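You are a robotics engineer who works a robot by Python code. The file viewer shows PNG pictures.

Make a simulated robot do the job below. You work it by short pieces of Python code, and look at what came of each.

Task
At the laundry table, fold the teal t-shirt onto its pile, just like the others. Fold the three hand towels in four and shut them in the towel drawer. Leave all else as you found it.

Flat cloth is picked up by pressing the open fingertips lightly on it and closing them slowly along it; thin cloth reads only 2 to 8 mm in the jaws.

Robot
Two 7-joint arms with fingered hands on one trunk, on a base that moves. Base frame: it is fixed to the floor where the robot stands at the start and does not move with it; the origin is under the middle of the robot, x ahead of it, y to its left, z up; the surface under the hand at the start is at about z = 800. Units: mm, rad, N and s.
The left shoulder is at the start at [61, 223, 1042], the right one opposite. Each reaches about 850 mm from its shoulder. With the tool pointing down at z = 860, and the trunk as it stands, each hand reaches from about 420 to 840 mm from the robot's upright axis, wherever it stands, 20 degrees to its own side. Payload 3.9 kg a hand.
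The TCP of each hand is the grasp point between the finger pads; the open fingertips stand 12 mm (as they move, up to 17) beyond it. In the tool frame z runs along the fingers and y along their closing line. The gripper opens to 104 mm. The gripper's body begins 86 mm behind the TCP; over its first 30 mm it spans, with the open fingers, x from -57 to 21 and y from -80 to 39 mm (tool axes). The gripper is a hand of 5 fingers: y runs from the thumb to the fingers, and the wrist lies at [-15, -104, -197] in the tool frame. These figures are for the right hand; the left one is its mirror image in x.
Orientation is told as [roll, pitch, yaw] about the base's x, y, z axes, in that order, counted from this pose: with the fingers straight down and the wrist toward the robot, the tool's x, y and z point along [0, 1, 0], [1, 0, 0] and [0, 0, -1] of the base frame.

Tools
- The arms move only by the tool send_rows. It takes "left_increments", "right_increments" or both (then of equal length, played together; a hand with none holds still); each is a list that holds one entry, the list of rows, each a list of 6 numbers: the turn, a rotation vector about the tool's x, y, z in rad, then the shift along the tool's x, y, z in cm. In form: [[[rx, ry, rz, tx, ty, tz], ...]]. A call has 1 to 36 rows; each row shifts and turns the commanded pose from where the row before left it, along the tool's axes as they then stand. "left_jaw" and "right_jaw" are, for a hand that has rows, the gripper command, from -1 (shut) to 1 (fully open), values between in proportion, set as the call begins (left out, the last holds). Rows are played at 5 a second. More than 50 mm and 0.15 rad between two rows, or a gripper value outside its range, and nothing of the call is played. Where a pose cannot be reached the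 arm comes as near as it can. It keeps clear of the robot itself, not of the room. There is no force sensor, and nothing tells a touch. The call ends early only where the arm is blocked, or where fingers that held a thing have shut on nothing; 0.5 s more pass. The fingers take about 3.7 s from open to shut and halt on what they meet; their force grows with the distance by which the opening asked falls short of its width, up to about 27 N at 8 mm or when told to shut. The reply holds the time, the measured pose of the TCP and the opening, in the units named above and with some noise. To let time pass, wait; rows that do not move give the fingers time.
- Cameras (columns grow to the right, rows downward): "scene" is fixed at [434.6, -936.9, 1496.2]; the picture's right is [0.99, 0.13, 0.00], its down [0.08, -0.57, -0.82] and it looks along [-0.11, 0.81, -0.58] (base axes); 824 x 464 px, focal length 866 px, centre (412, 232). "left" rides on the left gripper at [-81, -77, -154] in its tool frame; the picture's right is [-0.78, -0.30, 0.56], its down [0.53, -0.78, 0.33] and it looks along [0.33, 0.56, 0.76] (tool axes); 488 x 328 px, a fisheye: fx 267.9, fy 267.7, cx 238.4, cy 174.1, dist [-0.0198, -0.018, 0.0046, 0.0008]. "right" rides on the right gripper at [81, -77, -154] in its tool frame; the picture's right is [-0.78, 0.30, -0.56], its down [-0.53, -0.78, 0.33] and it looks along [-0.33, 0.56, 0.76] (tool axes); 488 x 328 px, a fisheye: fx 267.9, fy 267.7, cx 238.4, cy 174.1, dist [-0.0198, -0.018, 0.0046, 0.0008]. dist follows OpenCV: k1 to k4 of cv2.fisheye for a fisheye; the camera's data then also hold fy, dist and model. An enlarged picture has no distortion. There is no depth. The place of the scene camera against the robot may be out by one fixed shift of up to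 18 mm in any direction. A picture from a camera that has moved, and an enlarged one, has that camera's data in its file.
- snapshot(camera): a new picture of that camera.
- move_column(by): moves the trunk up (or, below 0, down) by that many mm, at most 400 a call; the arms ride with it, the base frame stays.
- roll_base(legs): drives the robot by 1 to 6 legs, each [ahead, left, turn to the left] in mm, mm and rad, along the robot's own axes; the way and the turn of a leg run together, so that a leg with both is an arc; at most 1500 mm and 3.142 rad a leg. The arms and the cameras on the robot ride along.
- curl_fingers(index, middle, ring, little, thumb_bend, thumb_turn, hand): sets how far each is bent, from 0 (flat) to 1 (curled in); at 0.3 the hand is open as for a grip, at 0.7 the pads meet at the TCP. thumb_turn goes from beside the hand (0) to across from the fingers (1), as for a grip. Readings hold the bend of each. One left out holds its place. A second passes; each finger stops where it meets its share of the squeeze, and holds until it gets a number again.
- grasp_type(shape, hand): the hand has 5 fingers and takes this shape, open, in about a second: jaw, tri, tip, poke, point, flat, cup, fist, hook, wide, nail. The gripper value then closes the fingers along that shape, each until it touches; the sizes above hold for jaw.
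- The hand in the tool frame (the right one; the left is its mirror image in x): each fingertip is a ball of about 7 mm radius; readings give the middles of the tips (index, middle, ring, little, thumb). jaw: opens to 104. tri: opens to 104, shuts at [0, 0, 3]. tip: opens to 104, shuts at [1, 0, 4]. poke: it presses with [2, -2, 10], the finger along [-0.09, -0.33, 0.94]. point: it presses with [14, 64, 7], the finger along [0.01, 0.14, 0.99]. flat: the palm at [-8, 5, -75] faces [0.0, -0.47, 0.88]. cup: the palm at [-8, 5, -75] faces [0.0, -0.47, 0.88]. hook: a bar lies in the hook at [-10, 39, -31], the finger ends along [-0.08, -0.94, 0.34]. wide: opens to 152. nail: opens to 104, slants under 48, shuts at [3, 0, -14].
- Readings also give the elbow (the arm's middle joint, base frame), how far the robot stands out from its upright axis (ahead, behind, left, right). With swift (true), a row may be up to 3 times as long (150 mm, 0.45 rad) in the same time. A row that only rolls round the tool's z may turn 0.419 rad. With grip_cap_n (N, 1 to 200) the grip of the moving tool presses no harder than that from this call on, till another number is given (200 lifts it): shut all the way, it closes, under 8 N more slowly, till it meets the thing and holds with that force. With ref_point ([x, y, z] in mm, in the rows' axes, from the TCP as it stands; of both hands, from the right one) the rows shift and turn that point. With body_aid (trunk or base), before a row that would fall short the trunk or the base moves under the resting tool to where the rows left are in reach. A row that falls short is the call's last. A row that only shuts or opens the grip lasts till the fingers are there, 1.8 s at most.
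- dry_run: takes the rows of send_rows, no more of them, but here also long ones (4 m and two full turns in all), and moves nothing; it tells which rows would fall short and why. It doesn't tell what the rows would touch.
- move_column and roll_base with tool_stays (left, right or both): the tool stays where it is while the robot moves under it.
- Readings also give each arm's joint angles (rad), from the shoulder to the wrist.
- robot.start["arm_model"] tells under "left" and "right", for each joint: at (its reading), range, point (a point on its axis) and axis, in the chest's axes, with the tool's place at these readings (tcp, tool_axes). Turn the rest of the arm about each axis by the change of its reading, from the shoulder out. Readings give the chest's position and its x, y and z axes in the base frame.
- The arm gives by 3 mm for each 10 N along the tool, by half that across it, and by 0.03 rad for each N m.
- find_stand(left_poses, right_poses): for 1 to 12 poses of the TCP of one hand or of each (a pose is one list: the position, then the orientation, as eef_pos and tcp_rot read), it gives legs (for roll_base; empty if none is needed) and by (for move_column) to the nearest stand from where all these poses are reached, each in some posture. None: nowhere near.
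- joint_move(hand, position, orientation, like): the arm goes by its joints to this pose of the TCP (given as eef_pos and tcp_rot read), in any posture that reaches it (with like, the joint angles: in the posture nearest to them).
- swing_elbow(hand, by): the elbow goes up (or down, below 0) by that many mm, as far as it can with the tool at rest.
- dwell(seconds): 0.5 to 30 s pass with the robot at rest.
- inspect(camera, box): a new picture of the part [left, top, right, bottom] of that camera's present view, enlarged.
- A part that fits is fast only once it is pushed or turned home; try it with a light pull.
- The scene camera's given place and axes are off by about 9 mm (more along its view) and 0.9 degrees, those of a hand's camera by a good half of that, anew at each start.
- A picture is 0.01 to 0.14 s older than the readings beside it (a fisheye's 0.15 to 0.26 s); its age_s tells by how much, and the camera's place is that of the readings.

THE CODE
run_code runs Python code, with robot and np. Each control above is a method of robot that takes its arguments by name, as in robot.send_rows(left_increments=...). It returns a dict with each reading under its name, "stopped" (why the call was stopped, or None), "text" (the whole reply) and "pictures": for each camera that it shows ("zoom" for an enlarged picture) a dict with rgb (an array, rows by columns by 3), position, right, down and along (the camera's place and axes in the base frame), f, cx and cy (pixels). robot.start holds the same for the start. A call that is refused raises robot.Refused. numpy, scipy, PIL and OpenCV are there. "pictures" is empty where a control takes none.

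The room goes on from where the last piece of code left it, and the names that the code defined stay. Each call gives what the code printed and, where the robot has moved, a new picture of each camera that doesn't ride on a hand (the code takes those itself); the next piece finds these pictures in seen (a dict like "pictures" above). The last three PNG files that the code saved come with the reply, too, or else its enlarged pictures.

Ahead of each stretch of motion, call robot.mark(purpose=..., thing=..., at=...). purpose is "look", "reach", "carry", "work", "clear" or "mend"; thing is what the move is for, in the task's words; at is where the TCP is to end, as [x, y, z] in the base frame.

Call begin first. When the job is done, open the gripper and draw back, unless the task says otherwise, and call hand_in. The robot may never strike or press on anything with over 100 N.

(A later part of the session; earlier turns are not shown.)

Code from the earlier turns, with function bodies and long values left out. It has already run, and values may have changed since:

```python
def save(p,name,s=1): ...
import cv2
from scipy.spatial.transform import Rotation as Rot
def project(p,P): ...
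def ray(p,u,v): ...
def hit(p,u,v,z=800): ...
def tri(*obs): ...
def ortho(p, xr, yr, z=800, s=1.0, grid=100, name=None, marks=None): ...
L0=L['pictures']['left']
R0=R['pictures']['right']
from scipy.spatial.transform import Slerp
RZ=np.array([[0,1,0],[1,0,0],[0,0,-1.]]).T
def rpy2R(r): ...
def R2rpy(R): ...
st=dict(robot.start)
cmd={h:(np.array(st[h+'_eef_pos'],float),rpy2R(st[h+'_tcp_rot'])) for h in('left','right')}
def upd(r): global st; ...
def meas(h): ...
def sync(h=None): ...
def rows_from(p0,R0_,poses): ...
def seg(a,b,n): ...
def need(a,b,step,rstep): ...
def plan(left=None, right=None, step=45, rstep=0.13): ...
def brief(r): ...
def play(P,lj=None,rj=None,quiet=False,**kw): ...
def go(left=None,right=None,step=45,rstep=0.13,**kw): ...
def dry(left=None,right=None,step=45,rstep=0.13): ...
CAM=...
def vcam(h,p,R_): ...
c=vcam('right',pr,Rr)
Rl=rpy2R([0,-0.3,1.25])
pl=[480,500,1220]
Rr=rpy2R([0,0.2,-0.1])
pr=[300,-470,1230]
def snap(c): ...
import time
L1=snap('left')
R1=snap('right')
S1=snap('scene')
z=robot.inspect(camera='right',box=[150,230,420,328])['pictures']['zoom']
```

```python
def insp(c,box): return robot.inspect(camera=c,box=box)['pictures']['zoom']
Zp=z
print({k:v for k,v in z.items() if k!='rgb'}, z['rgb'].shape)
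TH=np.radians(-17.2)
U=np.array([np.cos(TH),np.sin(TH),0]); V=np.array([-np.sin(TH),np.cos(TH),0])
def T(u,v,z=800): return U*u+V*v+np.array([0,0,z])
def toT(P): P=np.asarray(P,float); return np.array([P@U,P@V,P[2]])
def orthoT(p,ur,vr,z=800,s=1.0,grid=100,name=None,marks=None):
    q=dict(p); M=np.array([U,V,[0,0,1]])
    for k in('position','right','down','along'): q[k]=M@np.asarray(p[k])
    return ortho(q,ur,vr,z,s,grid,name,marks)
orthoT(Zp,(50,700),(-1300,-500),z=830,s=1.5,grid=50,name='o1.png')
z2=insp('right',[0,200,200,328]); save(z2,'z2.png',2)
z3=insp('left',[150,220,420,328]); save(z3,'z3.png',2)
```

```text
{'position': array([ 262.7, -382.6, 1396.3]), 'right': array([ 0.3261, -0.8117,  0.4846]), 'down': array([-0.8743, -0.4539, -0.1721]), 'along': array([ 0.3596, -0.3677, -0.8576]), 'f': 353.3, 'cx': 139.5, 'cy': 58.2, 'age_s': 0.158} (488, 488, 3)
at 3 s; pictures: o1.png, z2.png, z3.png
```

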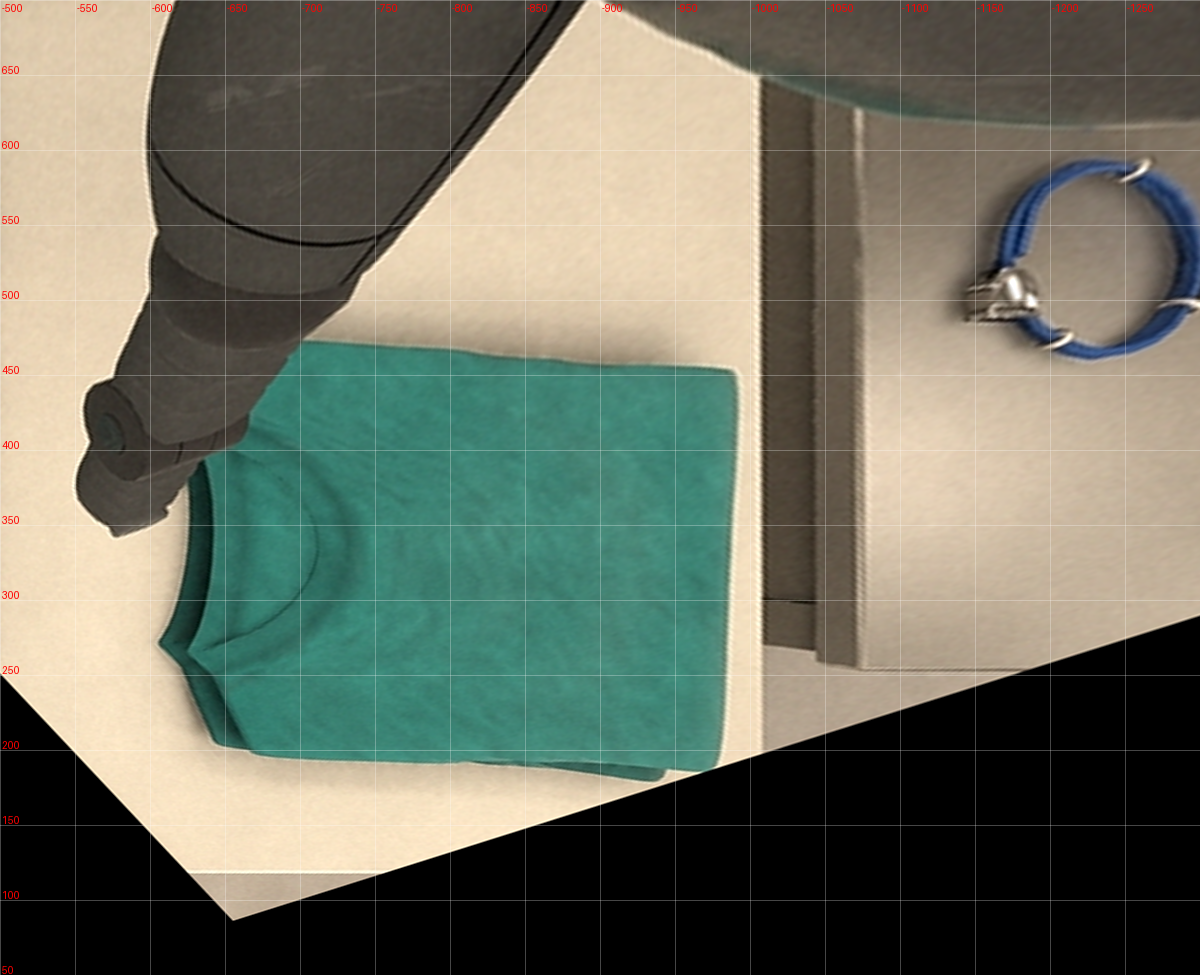

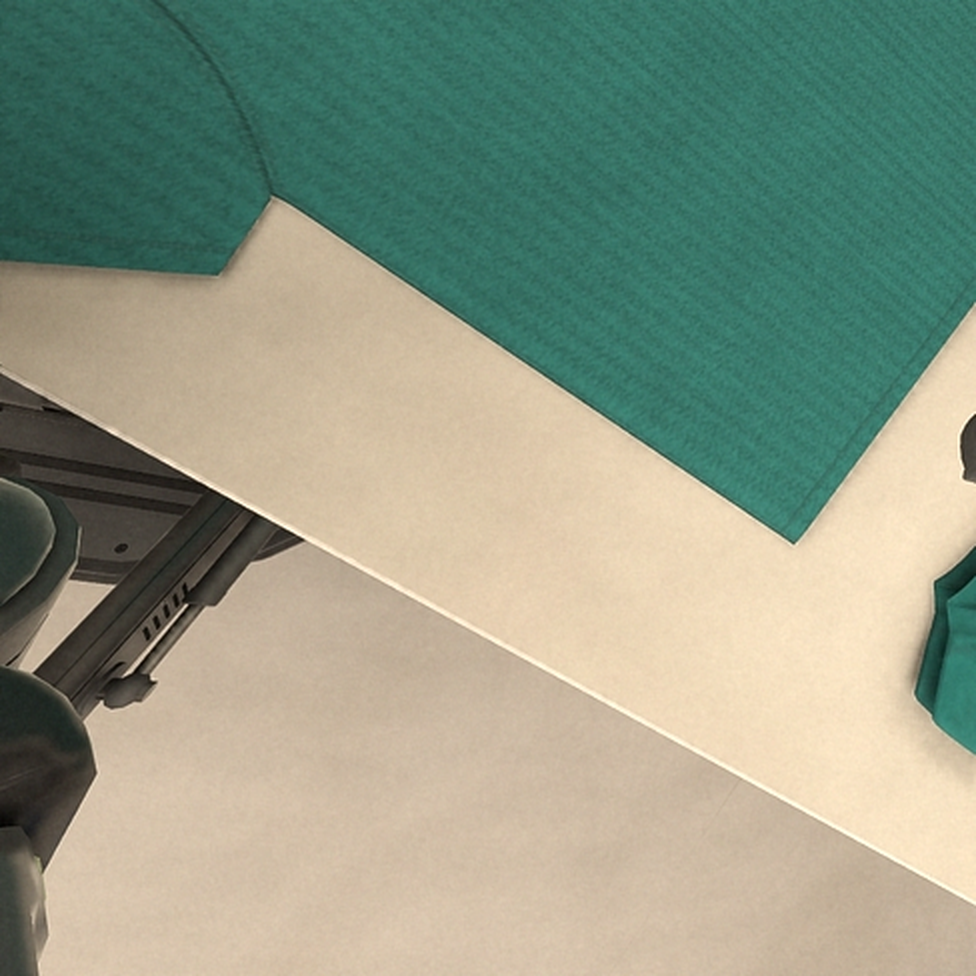

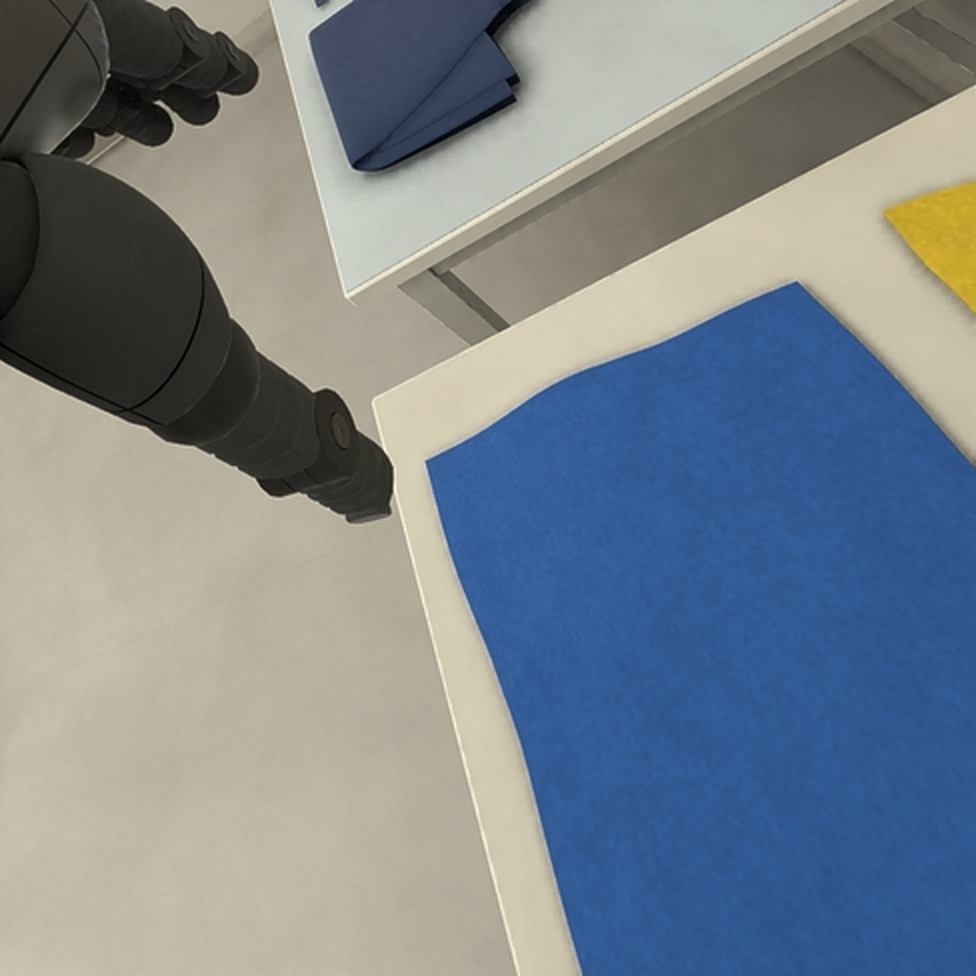

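```python
print(st['clock'],cmd['left'][0],cmd['right'][0])
z4=insp('right',[0,0,280,328]); Z4=z4
print({k:v for k,v in z4.items() if k!='rgb'})
orthoT(z4,(50,950),(-700,400),z=802,s=1.2,grid=50,name='o1.png')
orthoT(S1,(50,950),(-400,900),z=802,s=1.2,grid=50,name='o2.png')
z5=insp('left',[0,0,244,200]); save(z5,'z3.png',2)
```

```text
2.8 [ 480.  500. 1220.] [ 300. -470. 1230.]
{'position': array([ 262.7, -382.6, 1396.3]), 'right': array([ 0.3261, -0.8117,  0.4846]), 'down': array([-0.8743, -0.4539, -0.1721]), 'along': array([ 0.3596, -0.3677, -0.8576]), 'f': 151.4, 'cx': 324.5, 'cy': 324.5, 'age_s': 0.158}
at 3 s; pictures: o1.png, o2.png, z3.png
```

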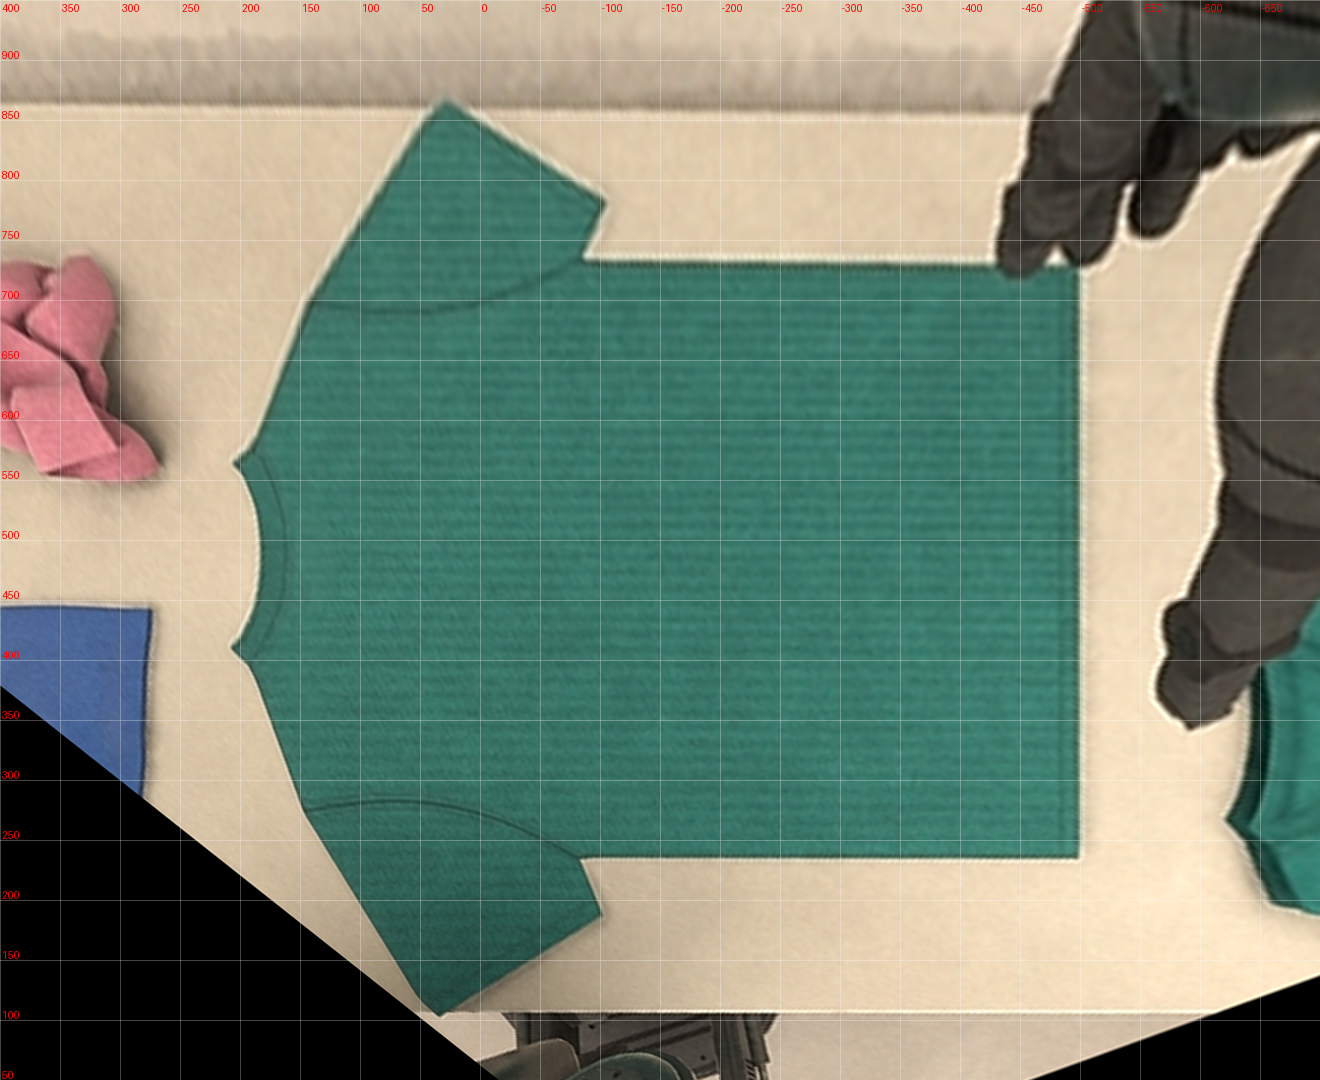

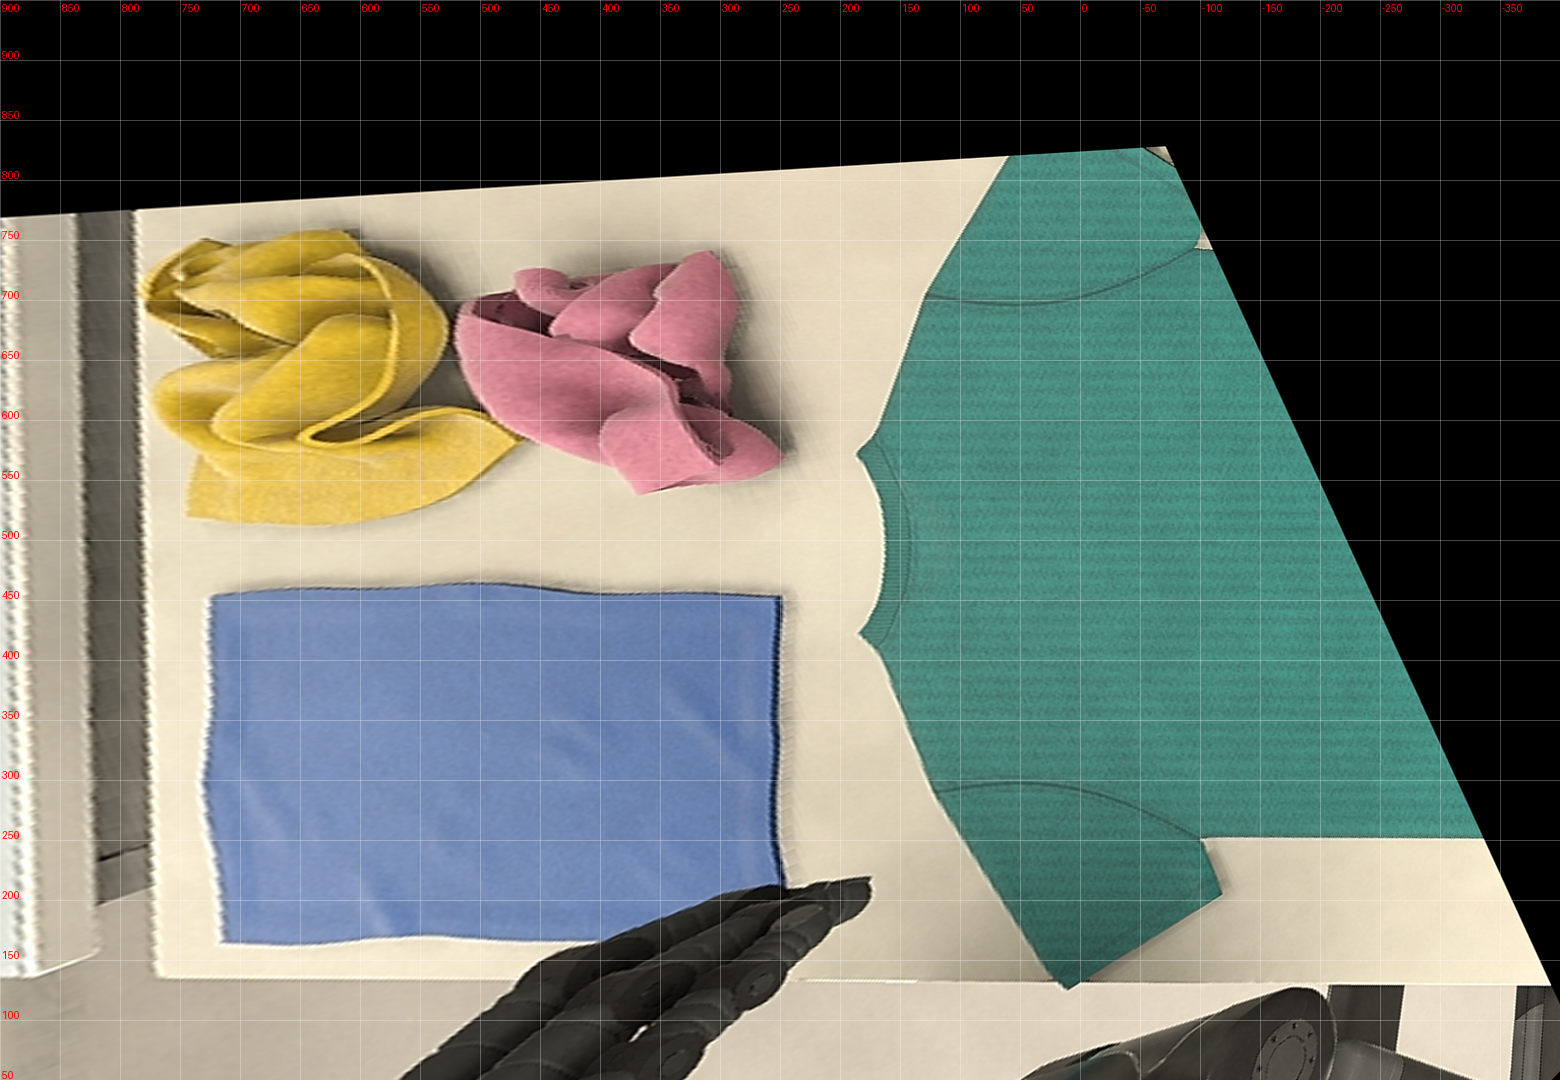

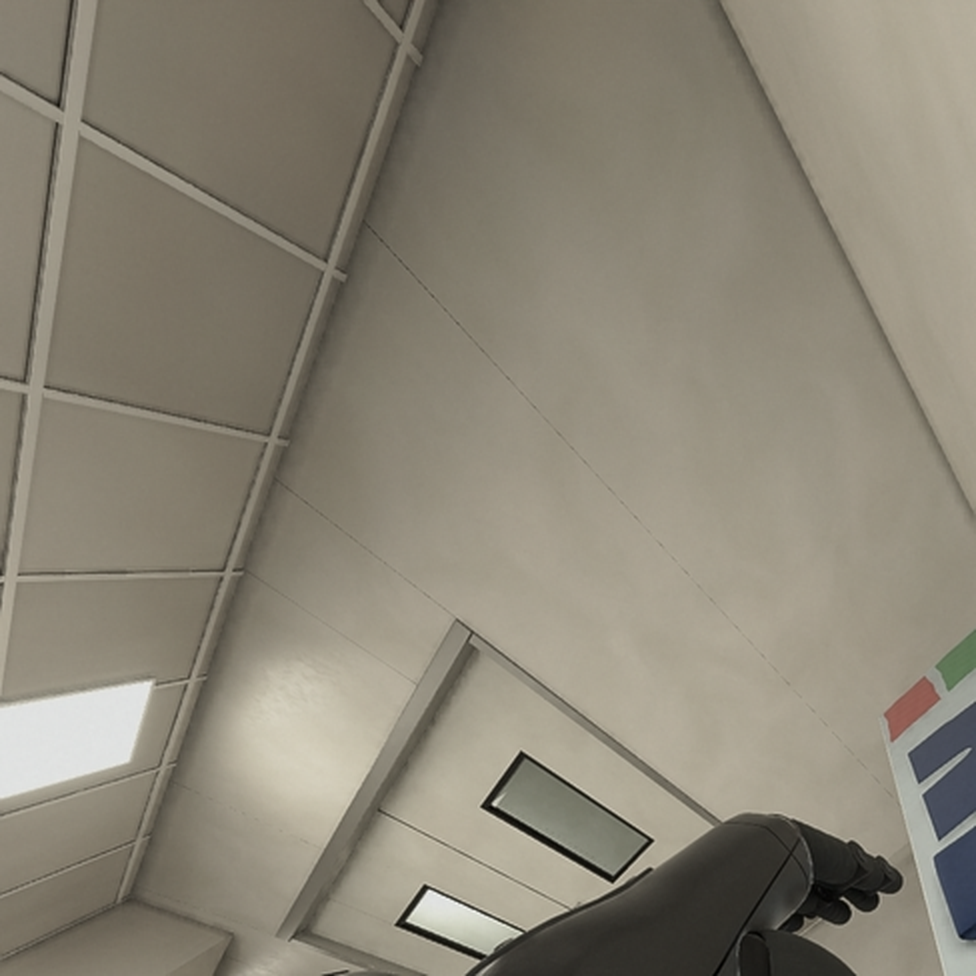

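```python
za=insp('right',[0,200,300,328]); save(za,'z1.png',2)
zb=insp('left',[200,200,488,328]); save(zb,'z2.png',2)
AM=robot.start['arm_model']
from scipy.optimize import least_squares
def fk(h,q,allp=False):
    m=AM[h]; Rm=np.eye(3); t=np.zeros(3); pts=[]
    for i in range(7):
        a=np.array(m['axis'][i]); a/=np.linalg.norm(a); p=np.array(m['point'][i])
        pts.append(Rm@p+t)
        Ri=Rot.from_rotvec(a*(q[i]-m['at'][i])).as_matrix()
        t=t+Rm@(p-Ri@p); Rm=Rm@Ri
    P=Rm@np.array(m['tcp'])+t; R_=Rm@np.array(m['tool_axes']).T
    return (P,R_,np.array(pts)) if allp else (P,R_)
def chest(): return np.array(st['chest position']),np.array(st['chest axes']).T
def ik(h,P,R_,q0,C=None):
    cp,cR=C or chest(); Pc=cR.T@(np.asarray(P)-cp); Rc=cR.T@R_
    rg=np.array(AM[h]['range']); q0=np.clip(q0,rg[:,0]+.03,rg[:,1]-.03)
    def f(q):
        p,r=fk(h,q); return np.r_[(p-Pc)/100,Rot.from_matrix(r@Rc.T).as_rotvec()*2,(q-q0)*0.01]
    s=least_squares(f,q0,bounds=(rg[:,0]+.02,rg[:,1]-.02),max_nfev=40)
    return s.x,np.linalg.norm(s.fun[:3])*100,np.linalg.norm(s.fun[3:6])/2
for h in('left','right'):
    cp,cR=chest(); p,r=fk(h,st[h+'_joint angles']); print(h,cp+cR@p,st[h+'_eef_pos'],st[h+'_joint angles'])
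```

```text
left [ 476.33671092  501.97818221 1220.49754314] [478.0, 501.1, 1220.2] [2.768, 0.911, -1.974, 1.417, 1.044, -2.012, 1.243]
right [ 297.12694465 -467.87362189 1232.39565166] [298.7, -468.8, 1231.1] [0.567, 2.374, 0.096, 1.4, 2.325, -1.702, 0.03]
at 3 s; pictures: z1.png, z2.png
```

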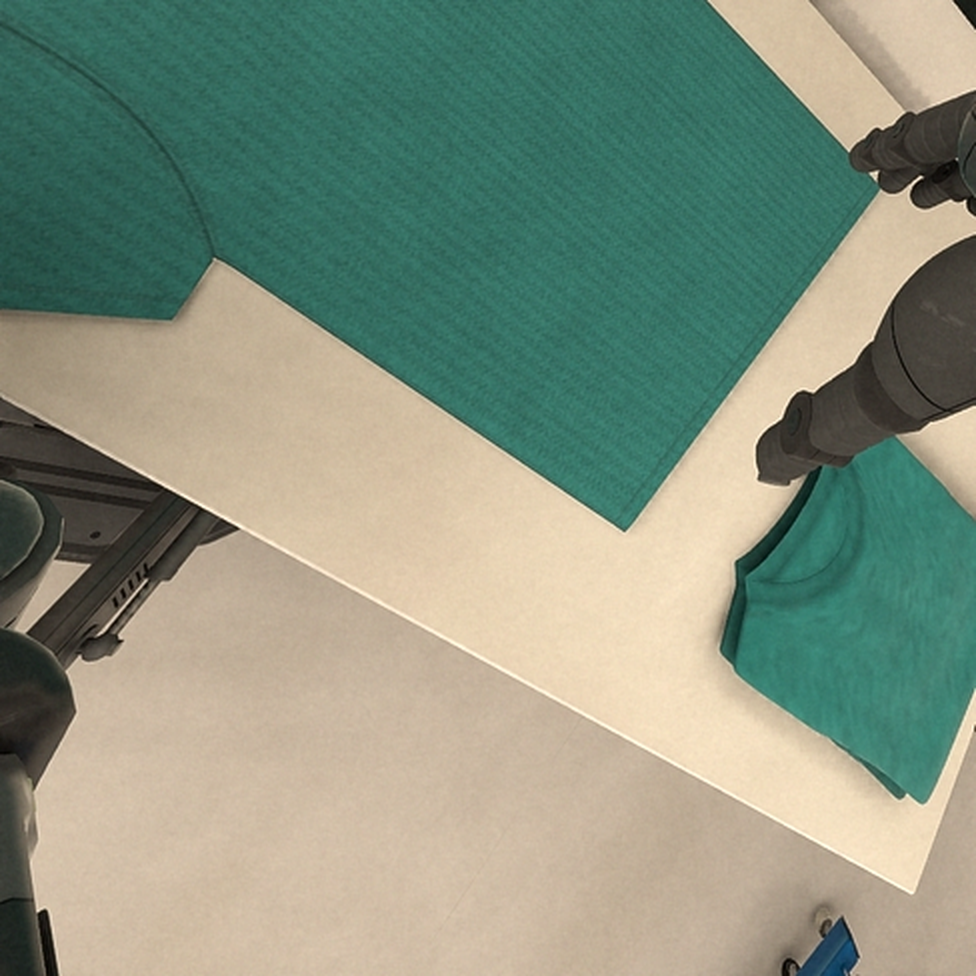

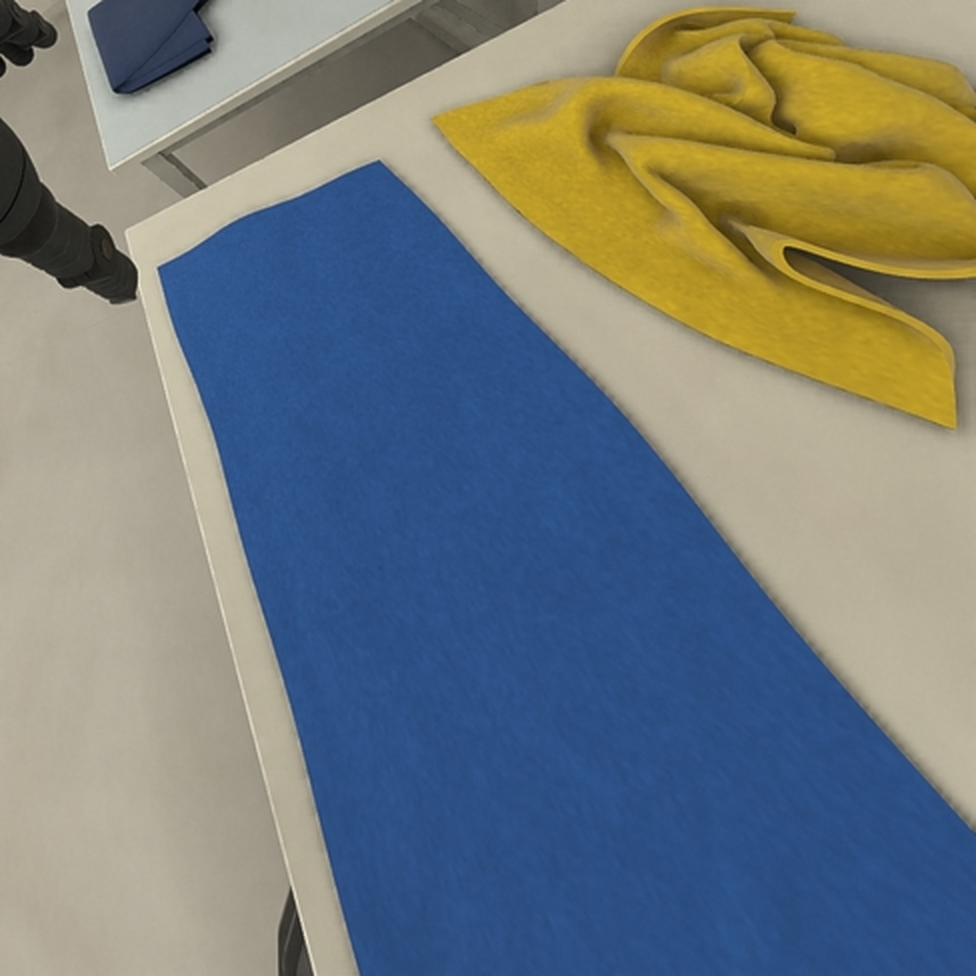

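```python
qR0=np.array(robot.start['right_joint angles'])
seedsR=[qR0,np.array([1.855,0.571,1.234,1.861,-1.145,-1.716,-1.182]),np.array([0.8,1.2,0.5,1.5,0.5,-0.8,0.3])]
def feas(h,P,R_,C=None,seeds=None):
    best=None
    for s in seeds:
        q,e,er=ik(h,P,R_,s,C)
        if e<2 and er<0.02: return q
    return None
t0=time.time()
for yaw in(0,0.8,1.5):
  for pitch in(-0.7,0,0.5):
    line=''
    for x in range(200,1000,50):
        Rw=Rot.from_euler('z',yaw).as_matrix()@rpy2R([0,pitch,0])
        q=feas('right',[x,-250,812],Rw,seeds=seedsR)
        line+=(' %d'%x if q is not None else '  . ')
    print(yaw,pitch,line)
print(time.time()-t0)
```

```text
0 -0.7   .   .   .   .   .  450 500 550 600 650 700 750 800 850  .   . 
0 0   .   .   .   .  400 450 500 550 600 650 700 750  .   .   .   . 
0 0.5   .   .  300 350 400 450 500 550 600 650  .   .   .   .   .   . 
0.8 -0.7  200 250 300 350 400 450 500 550 600 650 700 750  .   .   .   . 
0.8 0   .   .   .  350 400 450 500 550 600 650 700  .   .   .   .   . 
0.8 0.5   .   .  300 350 400 450 500 550 600 650  .   .   .   .   .   . 
1.5 -0.7  200 250 300 350 400 450 500 550 600  .   .   .   .   .   .   . 
1.5 0   .  250 300 350 400 450 500 550 600 650  .   .   .   .   .   . 
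1.5 0.5   .   .  300 350 400 450 500 550 600 650  .   .   .   .   .   . 
11.327845335006714
at 3 s; pictures: none, as the robot has not moved
```

```python
def base(): return np.array(st['robot x, y, heading'],float)
def baseT():
    b=base(); t=toT([b[0],b[1],0]); return np.array([t[0],t[1],np.degrees(b[2]-TH)])
def leg_to(frm,u,v,hd):
    P=T(u,v)[:2]; th=TH+np.radians(hd)-frm[2]; d=P-frm[:2]; a=-(frm[2]+th/2)
    d=np.array([[np.cos(a),-np.sin(a)],[np.sin(a),np.cos(a)]])@d/np.sinc(th/2/np.pi)
    return [float(d[0]),float(d[1]),float(th)],np.array([P[0],P[1],frm[2]+th])
def drive(*stands,**kw):
    b=base(); legs=[]
    for s in stands:
        l,b=leg_to(b,*s); legs.append(l)
    r=upd(robot.roll_base(legs=legs,**kw)); sync(); print('legs',np.round(legs,2),'-> baseT',baseT().round(1),'stopped',r['stopped']); return r
robot.mark(purpose='reach',thing='near side of the teal t-shirt',at=[float(x) for x in T(155,5,900)])
r=drive((-170,-235,0)); brief(r); print(r['text'])
time.sleep(0.4)
L2=snap('left'); R2=snap('right'); S2=snap('scene')
save(L2,'l.png',2); save(R2,'r.png',2)
za=insp('right',[0,150,250,328]); save(za,'z1.png',2)
```

```text
legs [[-202.72 -208.02   -0.3 ]] -> baseT [-1.675e+02 -2.340e+02  2.000e-01] stopped None
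left pos [372.0, 161.9, 1220.7] rot [-0.005, -0.3, 0.953] w 103.7 err [0. 0. 0.] elb [80.0, 221.0, 1222.0]
right pos [-84.6, -711.9, 1230.9] rot [0.002, 0.199, -0.393] w 103.7 err [0. 0. 0.] elb [-374.0, -602.0, 1269.0]
stopped: None t 5.3 base [-229.2, -174.0, -0.297] chest [-211.4, -182.3, 1048.9]
clock: 5.3
left_eef_pos: [372.0, 161.9, 1220.7]
left_tcp_rot: [-0.005, -0.3, 0.953]
left_gripper_width: 103.7
left_shape: jaw
left_bend: [0.3, 0.3, 0.3, 0.3, 0.3, 0.97]
left_fingertips: [[-6.5, 57.8, 2.6], [10.6, 58.8, 4.2], [27.7, 60.0, -0.1], [43.0, 56.9, -18.8], [-0.6, -59.2, 1.7]]
left_joint angles: [2.768, 0.911, -1.972, 1.417, 1.044, -2.012, 1.244]
left_elbow: [80.0, 221.0, 1222.0]
right_eef_pos: [-84.6, -711.9, 1230.9]
right_tcp_rot: [0.002, 0.199, -0.393]
right_gripper_width: 103.7
right_shape: jaw
right_bend: [0.3, 0.3, 0.3, 0.3, 0.3, 0.97]
right_fingertips: [[6.5, 57.8, 3.4], [-10.6, 59.0, 3.2], [-28.4, 59.3, -0.3], [-42.7, 57.0, -19.2], [-0.3, -59.0, 1.9]]
right_joint angles: [0.567, 2.374, 0.096, 1.401, 2.325, -1.702, 0.031]
right_elbow: [-374.0, -602.0, 1269.0]
trunk travel left (down, up): [-168.0, 224.0]
robot x, y, heading: [-229.2, -174.0, -0.297]
stands out: [510.0, 430.0, 570.0, 540.0]
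chest position: [-211.4, -182.3, 1048.9]
chest axes: [[0.9406, -0.2893, -0.1774], [0.2941, 0.9558, 0.0006], [0.1694, -0.0528, 0.9841]]
at 5 s; pictures: scene, l.png, r.png, z1.png
```

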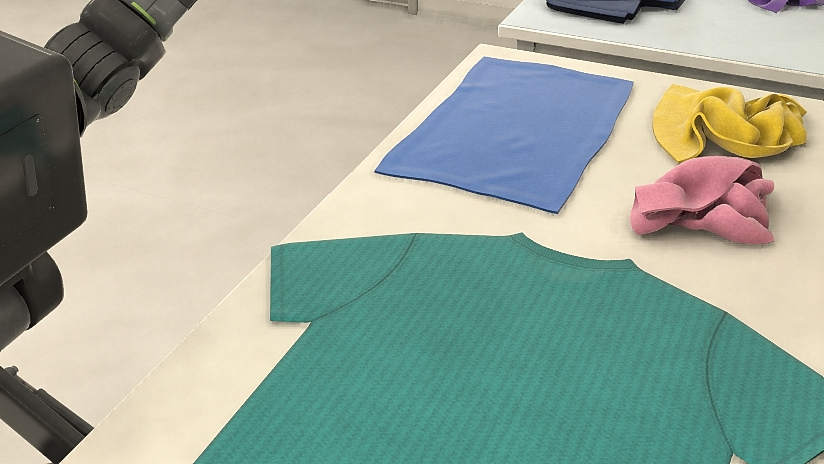

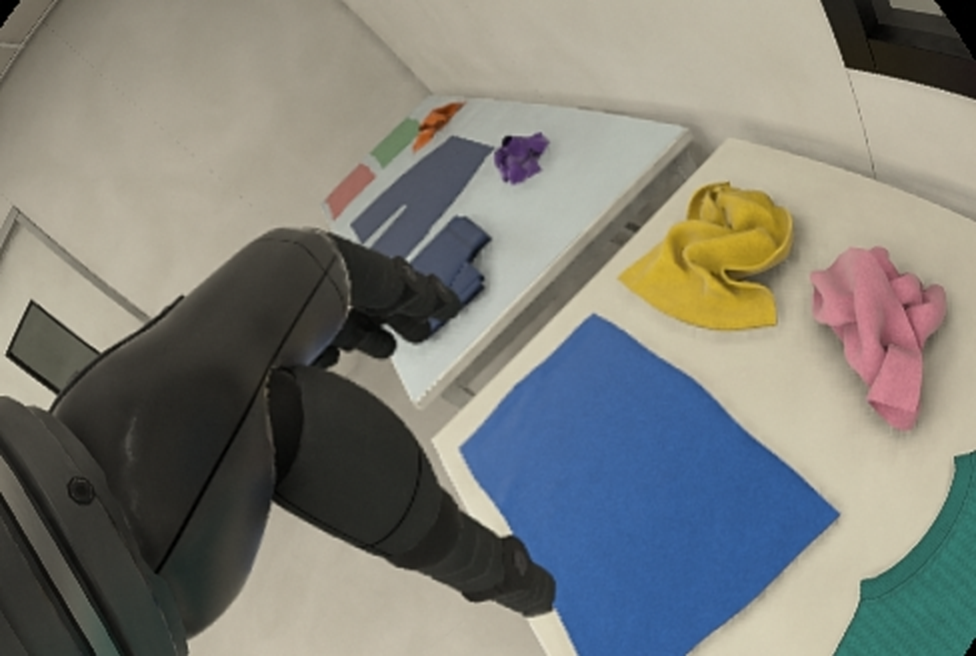

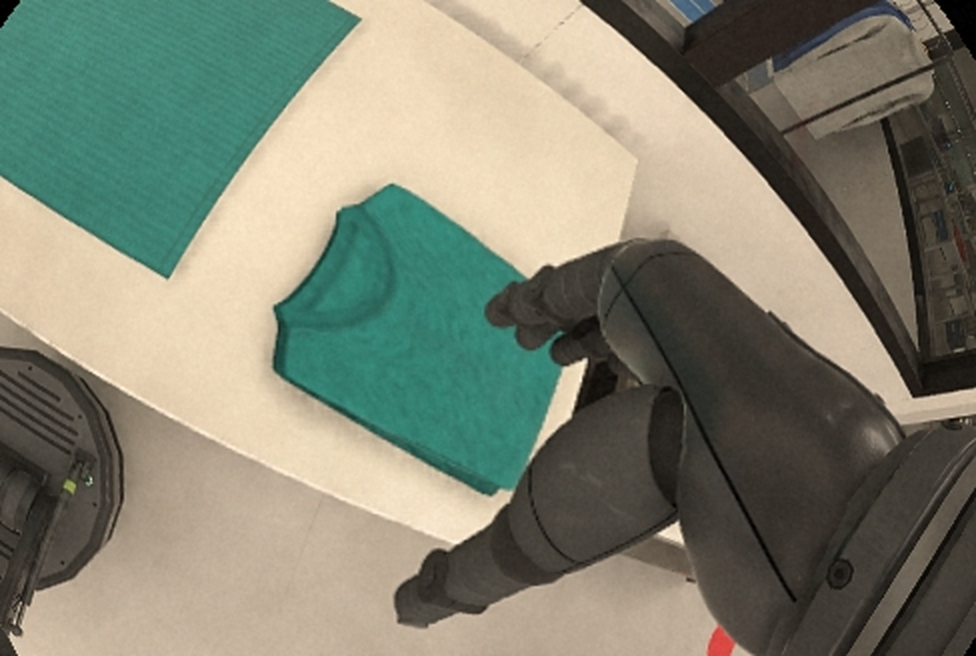

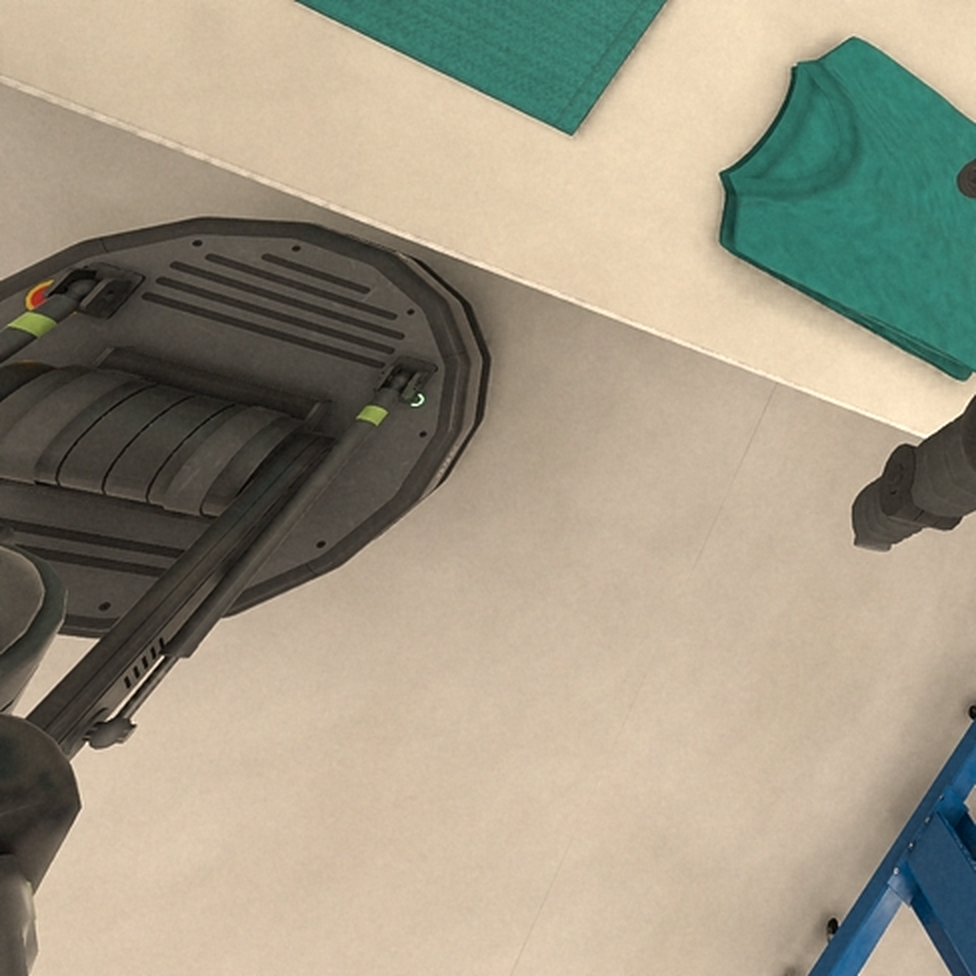

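```python
Zpile=insp('right',[125,85,295,255]); save(Zpile,'z1.png',2)
zb=insp('right',[130,170,260,260]); save(zb,'z2.png',2)
ZL2=insp('left',[220,60,488,328]); ZR2=insp('right',[0,0,200,200])
zc=insp('scene',[300,0,520,60]); save(zc,'z3.png',1)
```

```text
at 5 s; pictures: z1.png, z2.png, z3.png
```

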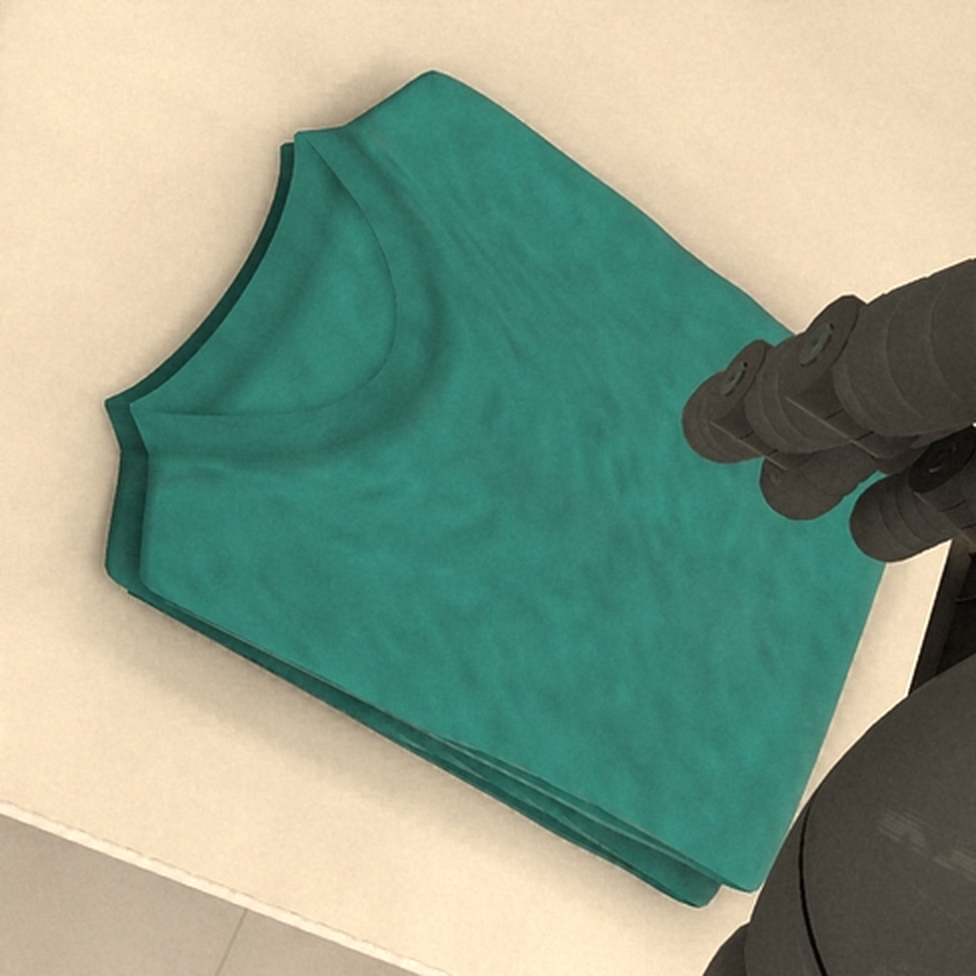

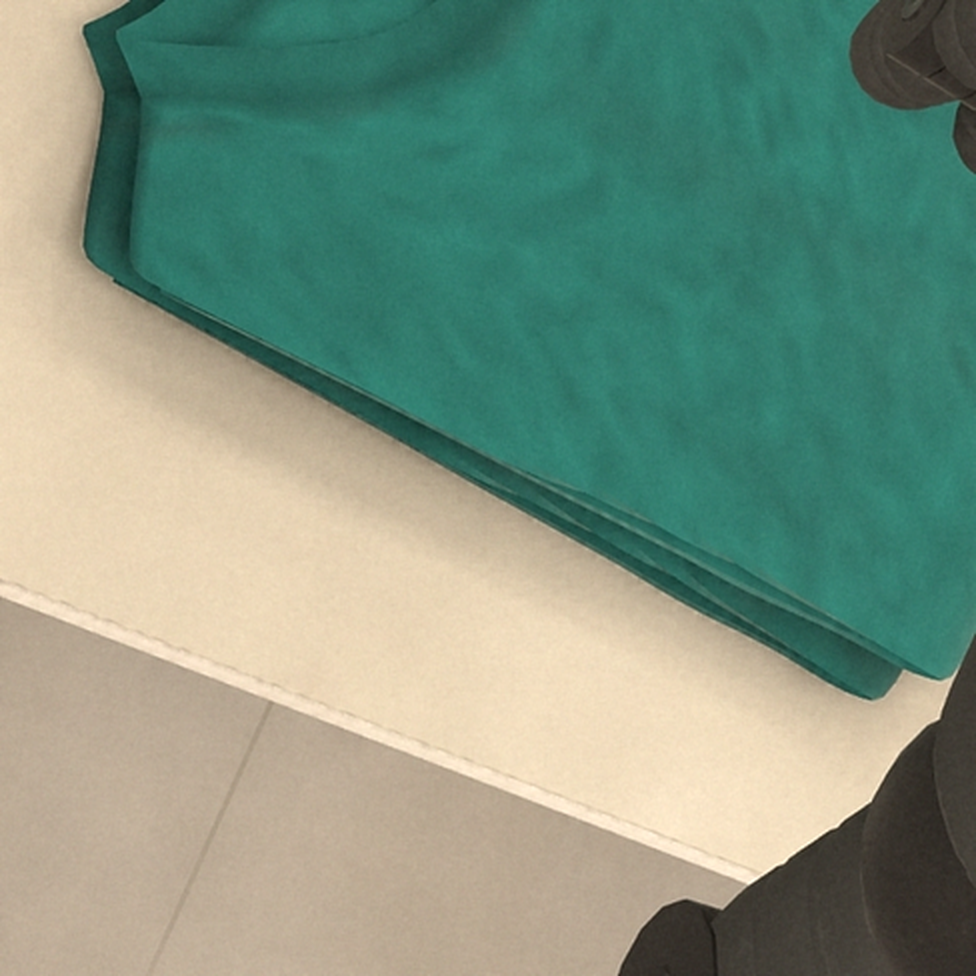

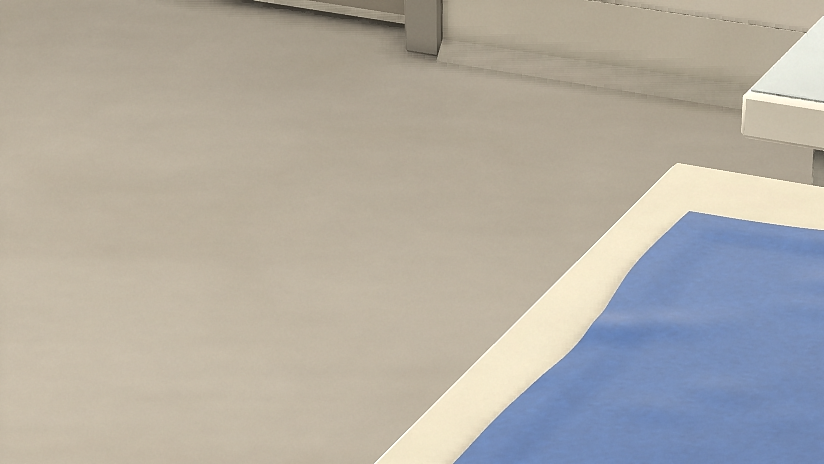

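```python
def colorfrac(im):
    im=im.astype('float32'); r,g,b=im[...,0],im[...,1],im[...,2]
    return (np.maximum(g,b)-r)   # >0 on teal and blue, <0 on the table
def patch(p,uv,z,half,s=2):
    return orthoT(p,(uv[0]-half,uv[0]+half),(uv[1]-half,uv[1]+half),z=z,s=s,grid=None)
def soft(im):
    c=colorfrac(im); hi=np.percentile(c[c>20],50) if (c>20).sum()>50 else 60; lo=np.percentile(c[c<5],50) if (c<5).sum()>50 else -10
    return np.clip(((c-lo)/(hi-lo)-.5)*2+.5,0,1).astype('float32')
Z2=z2; Z3=z3
views={'S':('scene',S2),'L0':('left',L0),'L1':('left',L1),'L2':('left',L2),'ZL2':('left',ZL2),'Z3':('left',Z3),'R0':('right',R0),'R1':('right',R1),'Z2':('right',Z2),'R2':('right',R2),'ZR2':('right',ZR2),'Z4':('right',Z4)}
feats={'colF':((572,186),'S',802),'colN':((422,185),'S',802),'slF2':((783,-102),'R0',802),'armF':((735,-85),'R0',802),'armN':((251,-100),'S',802),'slN2':((204,-118),'S',802),
 'hemN':((237,-499),'Z2',802),'hemF':((730,-499),'ZR2',802),'b1':((453,249),'S',804),'b2':((453,724),'S',804),'b3':((166,717),'S',804),'b4':((166,237),'S',804)}
obs=[]
tiles=[]
for fn,(uv,ref,z) in feats.items():
    tp=soft(patch(views[ref][1],uv,z,22)); row=[]
    for vn,(cn,p) in views.items():
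        im=patch(p,uv,z,60); res=cv2.matchTemplate(soft(im),tp,cv2.TM_SQDIFF); mn,_,loc,_=cv2.minMaxLoc(res); e=mn/tp.size
        sub=im[loc[1]:loc[1]+88,loc[0]:loc[0]+88]; dark=(sub.max(-1)<85).mean()
        du=-(loc[1]-76)/2; dv=-(loc[0]-76)/2
        ok=e<0.02 and dark<0.03 and max(abs(du),abs(dv))<37
        if ok:
            px=project(p,T(uv[0]+du,uv[1]+dv,z)); obs.append((fn,cn,p,px,vn)); row.append('%s(%.0f,%.0f)'%(vn,uv[0]+du,uv[1]+dv))
    print(fn,' '.join(row))
```

```text
colF S(572,186) L0(576,195) R0(564,201) R1(564,204) Z4(563,204)
colN S(422,184) L0(418,198) L2(415,201) ZL2(416,202) Z4(409,208)
slF2 L0(800,-111) R0(783,-102) R1(781,-98) ZR2(786,-94) Z4(781,-98)
armF L0(750,-92) R0(735,-85) R1(736,-82) ZR2(740,-78) Z4(736,-83)
armN S(251,-100) ZR2(234,-76)
slN2 S(204,-118) Z2(186,-102) ZR2(188,-94)
hemN Z2(237,-499) R2(238,-494) ZR2(236,-494) Z4(238,-498)
hemF R2(728,-497) ZR2(730,-499)
b1 L0(452,267) L2(449,272) ZL2(449,271) Z4(442,275)
b2 S(453,724) L1(450,758) Z3(450,758)
b3 S(166,716)
b4 S(166,237) ZL2(150,264)
at 5 s; pictures: none, as the robot has not moved
```

```python
def ori(yaw=0,tu=0,tv=0,pitch=0):
    # table frame, degrees. yaw: about z; pitch: about the hand's own side axis (<0: fingers point forward); tu>0: fingers point to +u; tv>0: fingers point to +v
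    return (Rot.from_euler('z',TH)*Rot.from_euler('y',-np.radians(tu))*Rot.from_euler('x',np.radians(tv))*Rot.from_euler('z',np.radians(yaw))*Rot.from_euler('y',np.radians(pitch))).as_matrix()@RZ
def arc(a,b,h,n,z0,z1,o0,o1):
    sl=Slerp([0,1],Rot.from_matrix([o0,o1])); out=[]
    for t in np.arange(1,n+1)/n:
        s=(1-np.cos(np.pi*t))/2
        out.append((T(a[0]+(b[0]-a[0])*s,a[1]+(b[1]-a[1])*s,z0+(z1-z0)*s+h*np.sin(np.pi*t)),sl(s).as_matrix()))
    return out
oL=ori(-80); oR=ori(80)
for oL2 in (ori(-80),ori(-70),ori(-70,tu=10)):
    WL=[(T(150,18,880),oL),(T(150,18,812),oL)]+arc((150,18),(550,18),160,8,812,822,oL,oL2)
    WR=[(T(255,-465,880),oR),(T(255,-465,812),oR)]+arc((255,-465),(445,-465),70,8,812,822,oR,ori(80,tu=-20))
    dry(left=WL,right=WR,step=100,rstep=0.3)
```

```text
18 rows: left hand would fall short: row 17, 18 (row 17: the arm is stretched; short by 42.0 mm and 0.0 rad; the last pose is in reach with the trunk moved by -100.0 mm; with body_aid the robot looks for a place from which the rows are in reach)
right hand would fall short: row 16, 17, 18 (row 16: joint 1, 2 at its end (1 is at the shoulder); short by 4.0 mm and 0.0 rad; another posture of the arm reaches the last pose; with body_aid the robot looks for a place from which the rows are in reach)
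left fingertips at the last pose, as now bent (base frame): [[517.0, -202.0, 819.0], [534.0, -205.0, 818.0], [551.0, -208.0, 822.0], [566.0, -207.0, 841.0], [538.0, -87.0, 820.0]]
right fingertips at the last pose, as now bent (base frame): [[308.0, -520.0, 818.0], [322.0, -526.0, 812.0], [337.0, -534.0, 810.0], [355.0, -545.0, 822.0], [261.0, -627.0, 824.0]]
18 rows: left hand would fall short: row 17, 18 (row 17: the arm is stretched; short by 12.0 mm and 0.0 rad; the last pose is in reach with the trunk moved by -50.0 mm; with body_aid the robot looks for a place from which the rows are in reach)
right hand would fall short: row 16, 17, 18 (row 16: joint 1, 2 at its end (1 is at the shoulder); short by 4.0 mm and 0.0 rad; another posture of the arm reaches the last pose; with body_aid the robot looks for a place from which the rows are in reach)
left fingertips at the last pose, as now bent (base frame): [[527.0, -203.0, 819.0], [544.0, -204.0, 818.0], [561.0, -204.0, 822.0], [576.0, -200.0, 841.0], [527.0, -86.0, 820.0]]
right fingertips at the last pose, as now bent (base frame): [[308.0, -520.0, 818.0], [322.0, -526.0, 812.0], [337.0, -534.0, 810.0], [355.0, -545.0, 822.0], [261.0, -627.0, 824.0]]
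18 rows: right hand would fall short: row 16, 17, 18 (row 16: joint 1, 2 at its end (1 is at the shoulder); short by 4.0 mm and 0.0 rad; another posture of the arm reaches the last pose; with body_aid the robot looks for a place from which the rows are in reach)
left fingertips at the last pose, as now bent (base frame): [[528.0, -203.0, 822.0], [545.0, -204.0, 823.0], [561.0, -203.0, 830.0], [572.0, -199.0, 851.0], [528.0, -86.0, 817.0]]
right fingertips at the last pose, as now bent (base frame): [[308.0, -520.0, 818.0], [322.0, -526.0, 812.0], [337.0, -534.0, 810.0], [355.0, -545.0, 822.0], [261.0, -627.0, 824.0]]
at 5 s; pictures: scene
```

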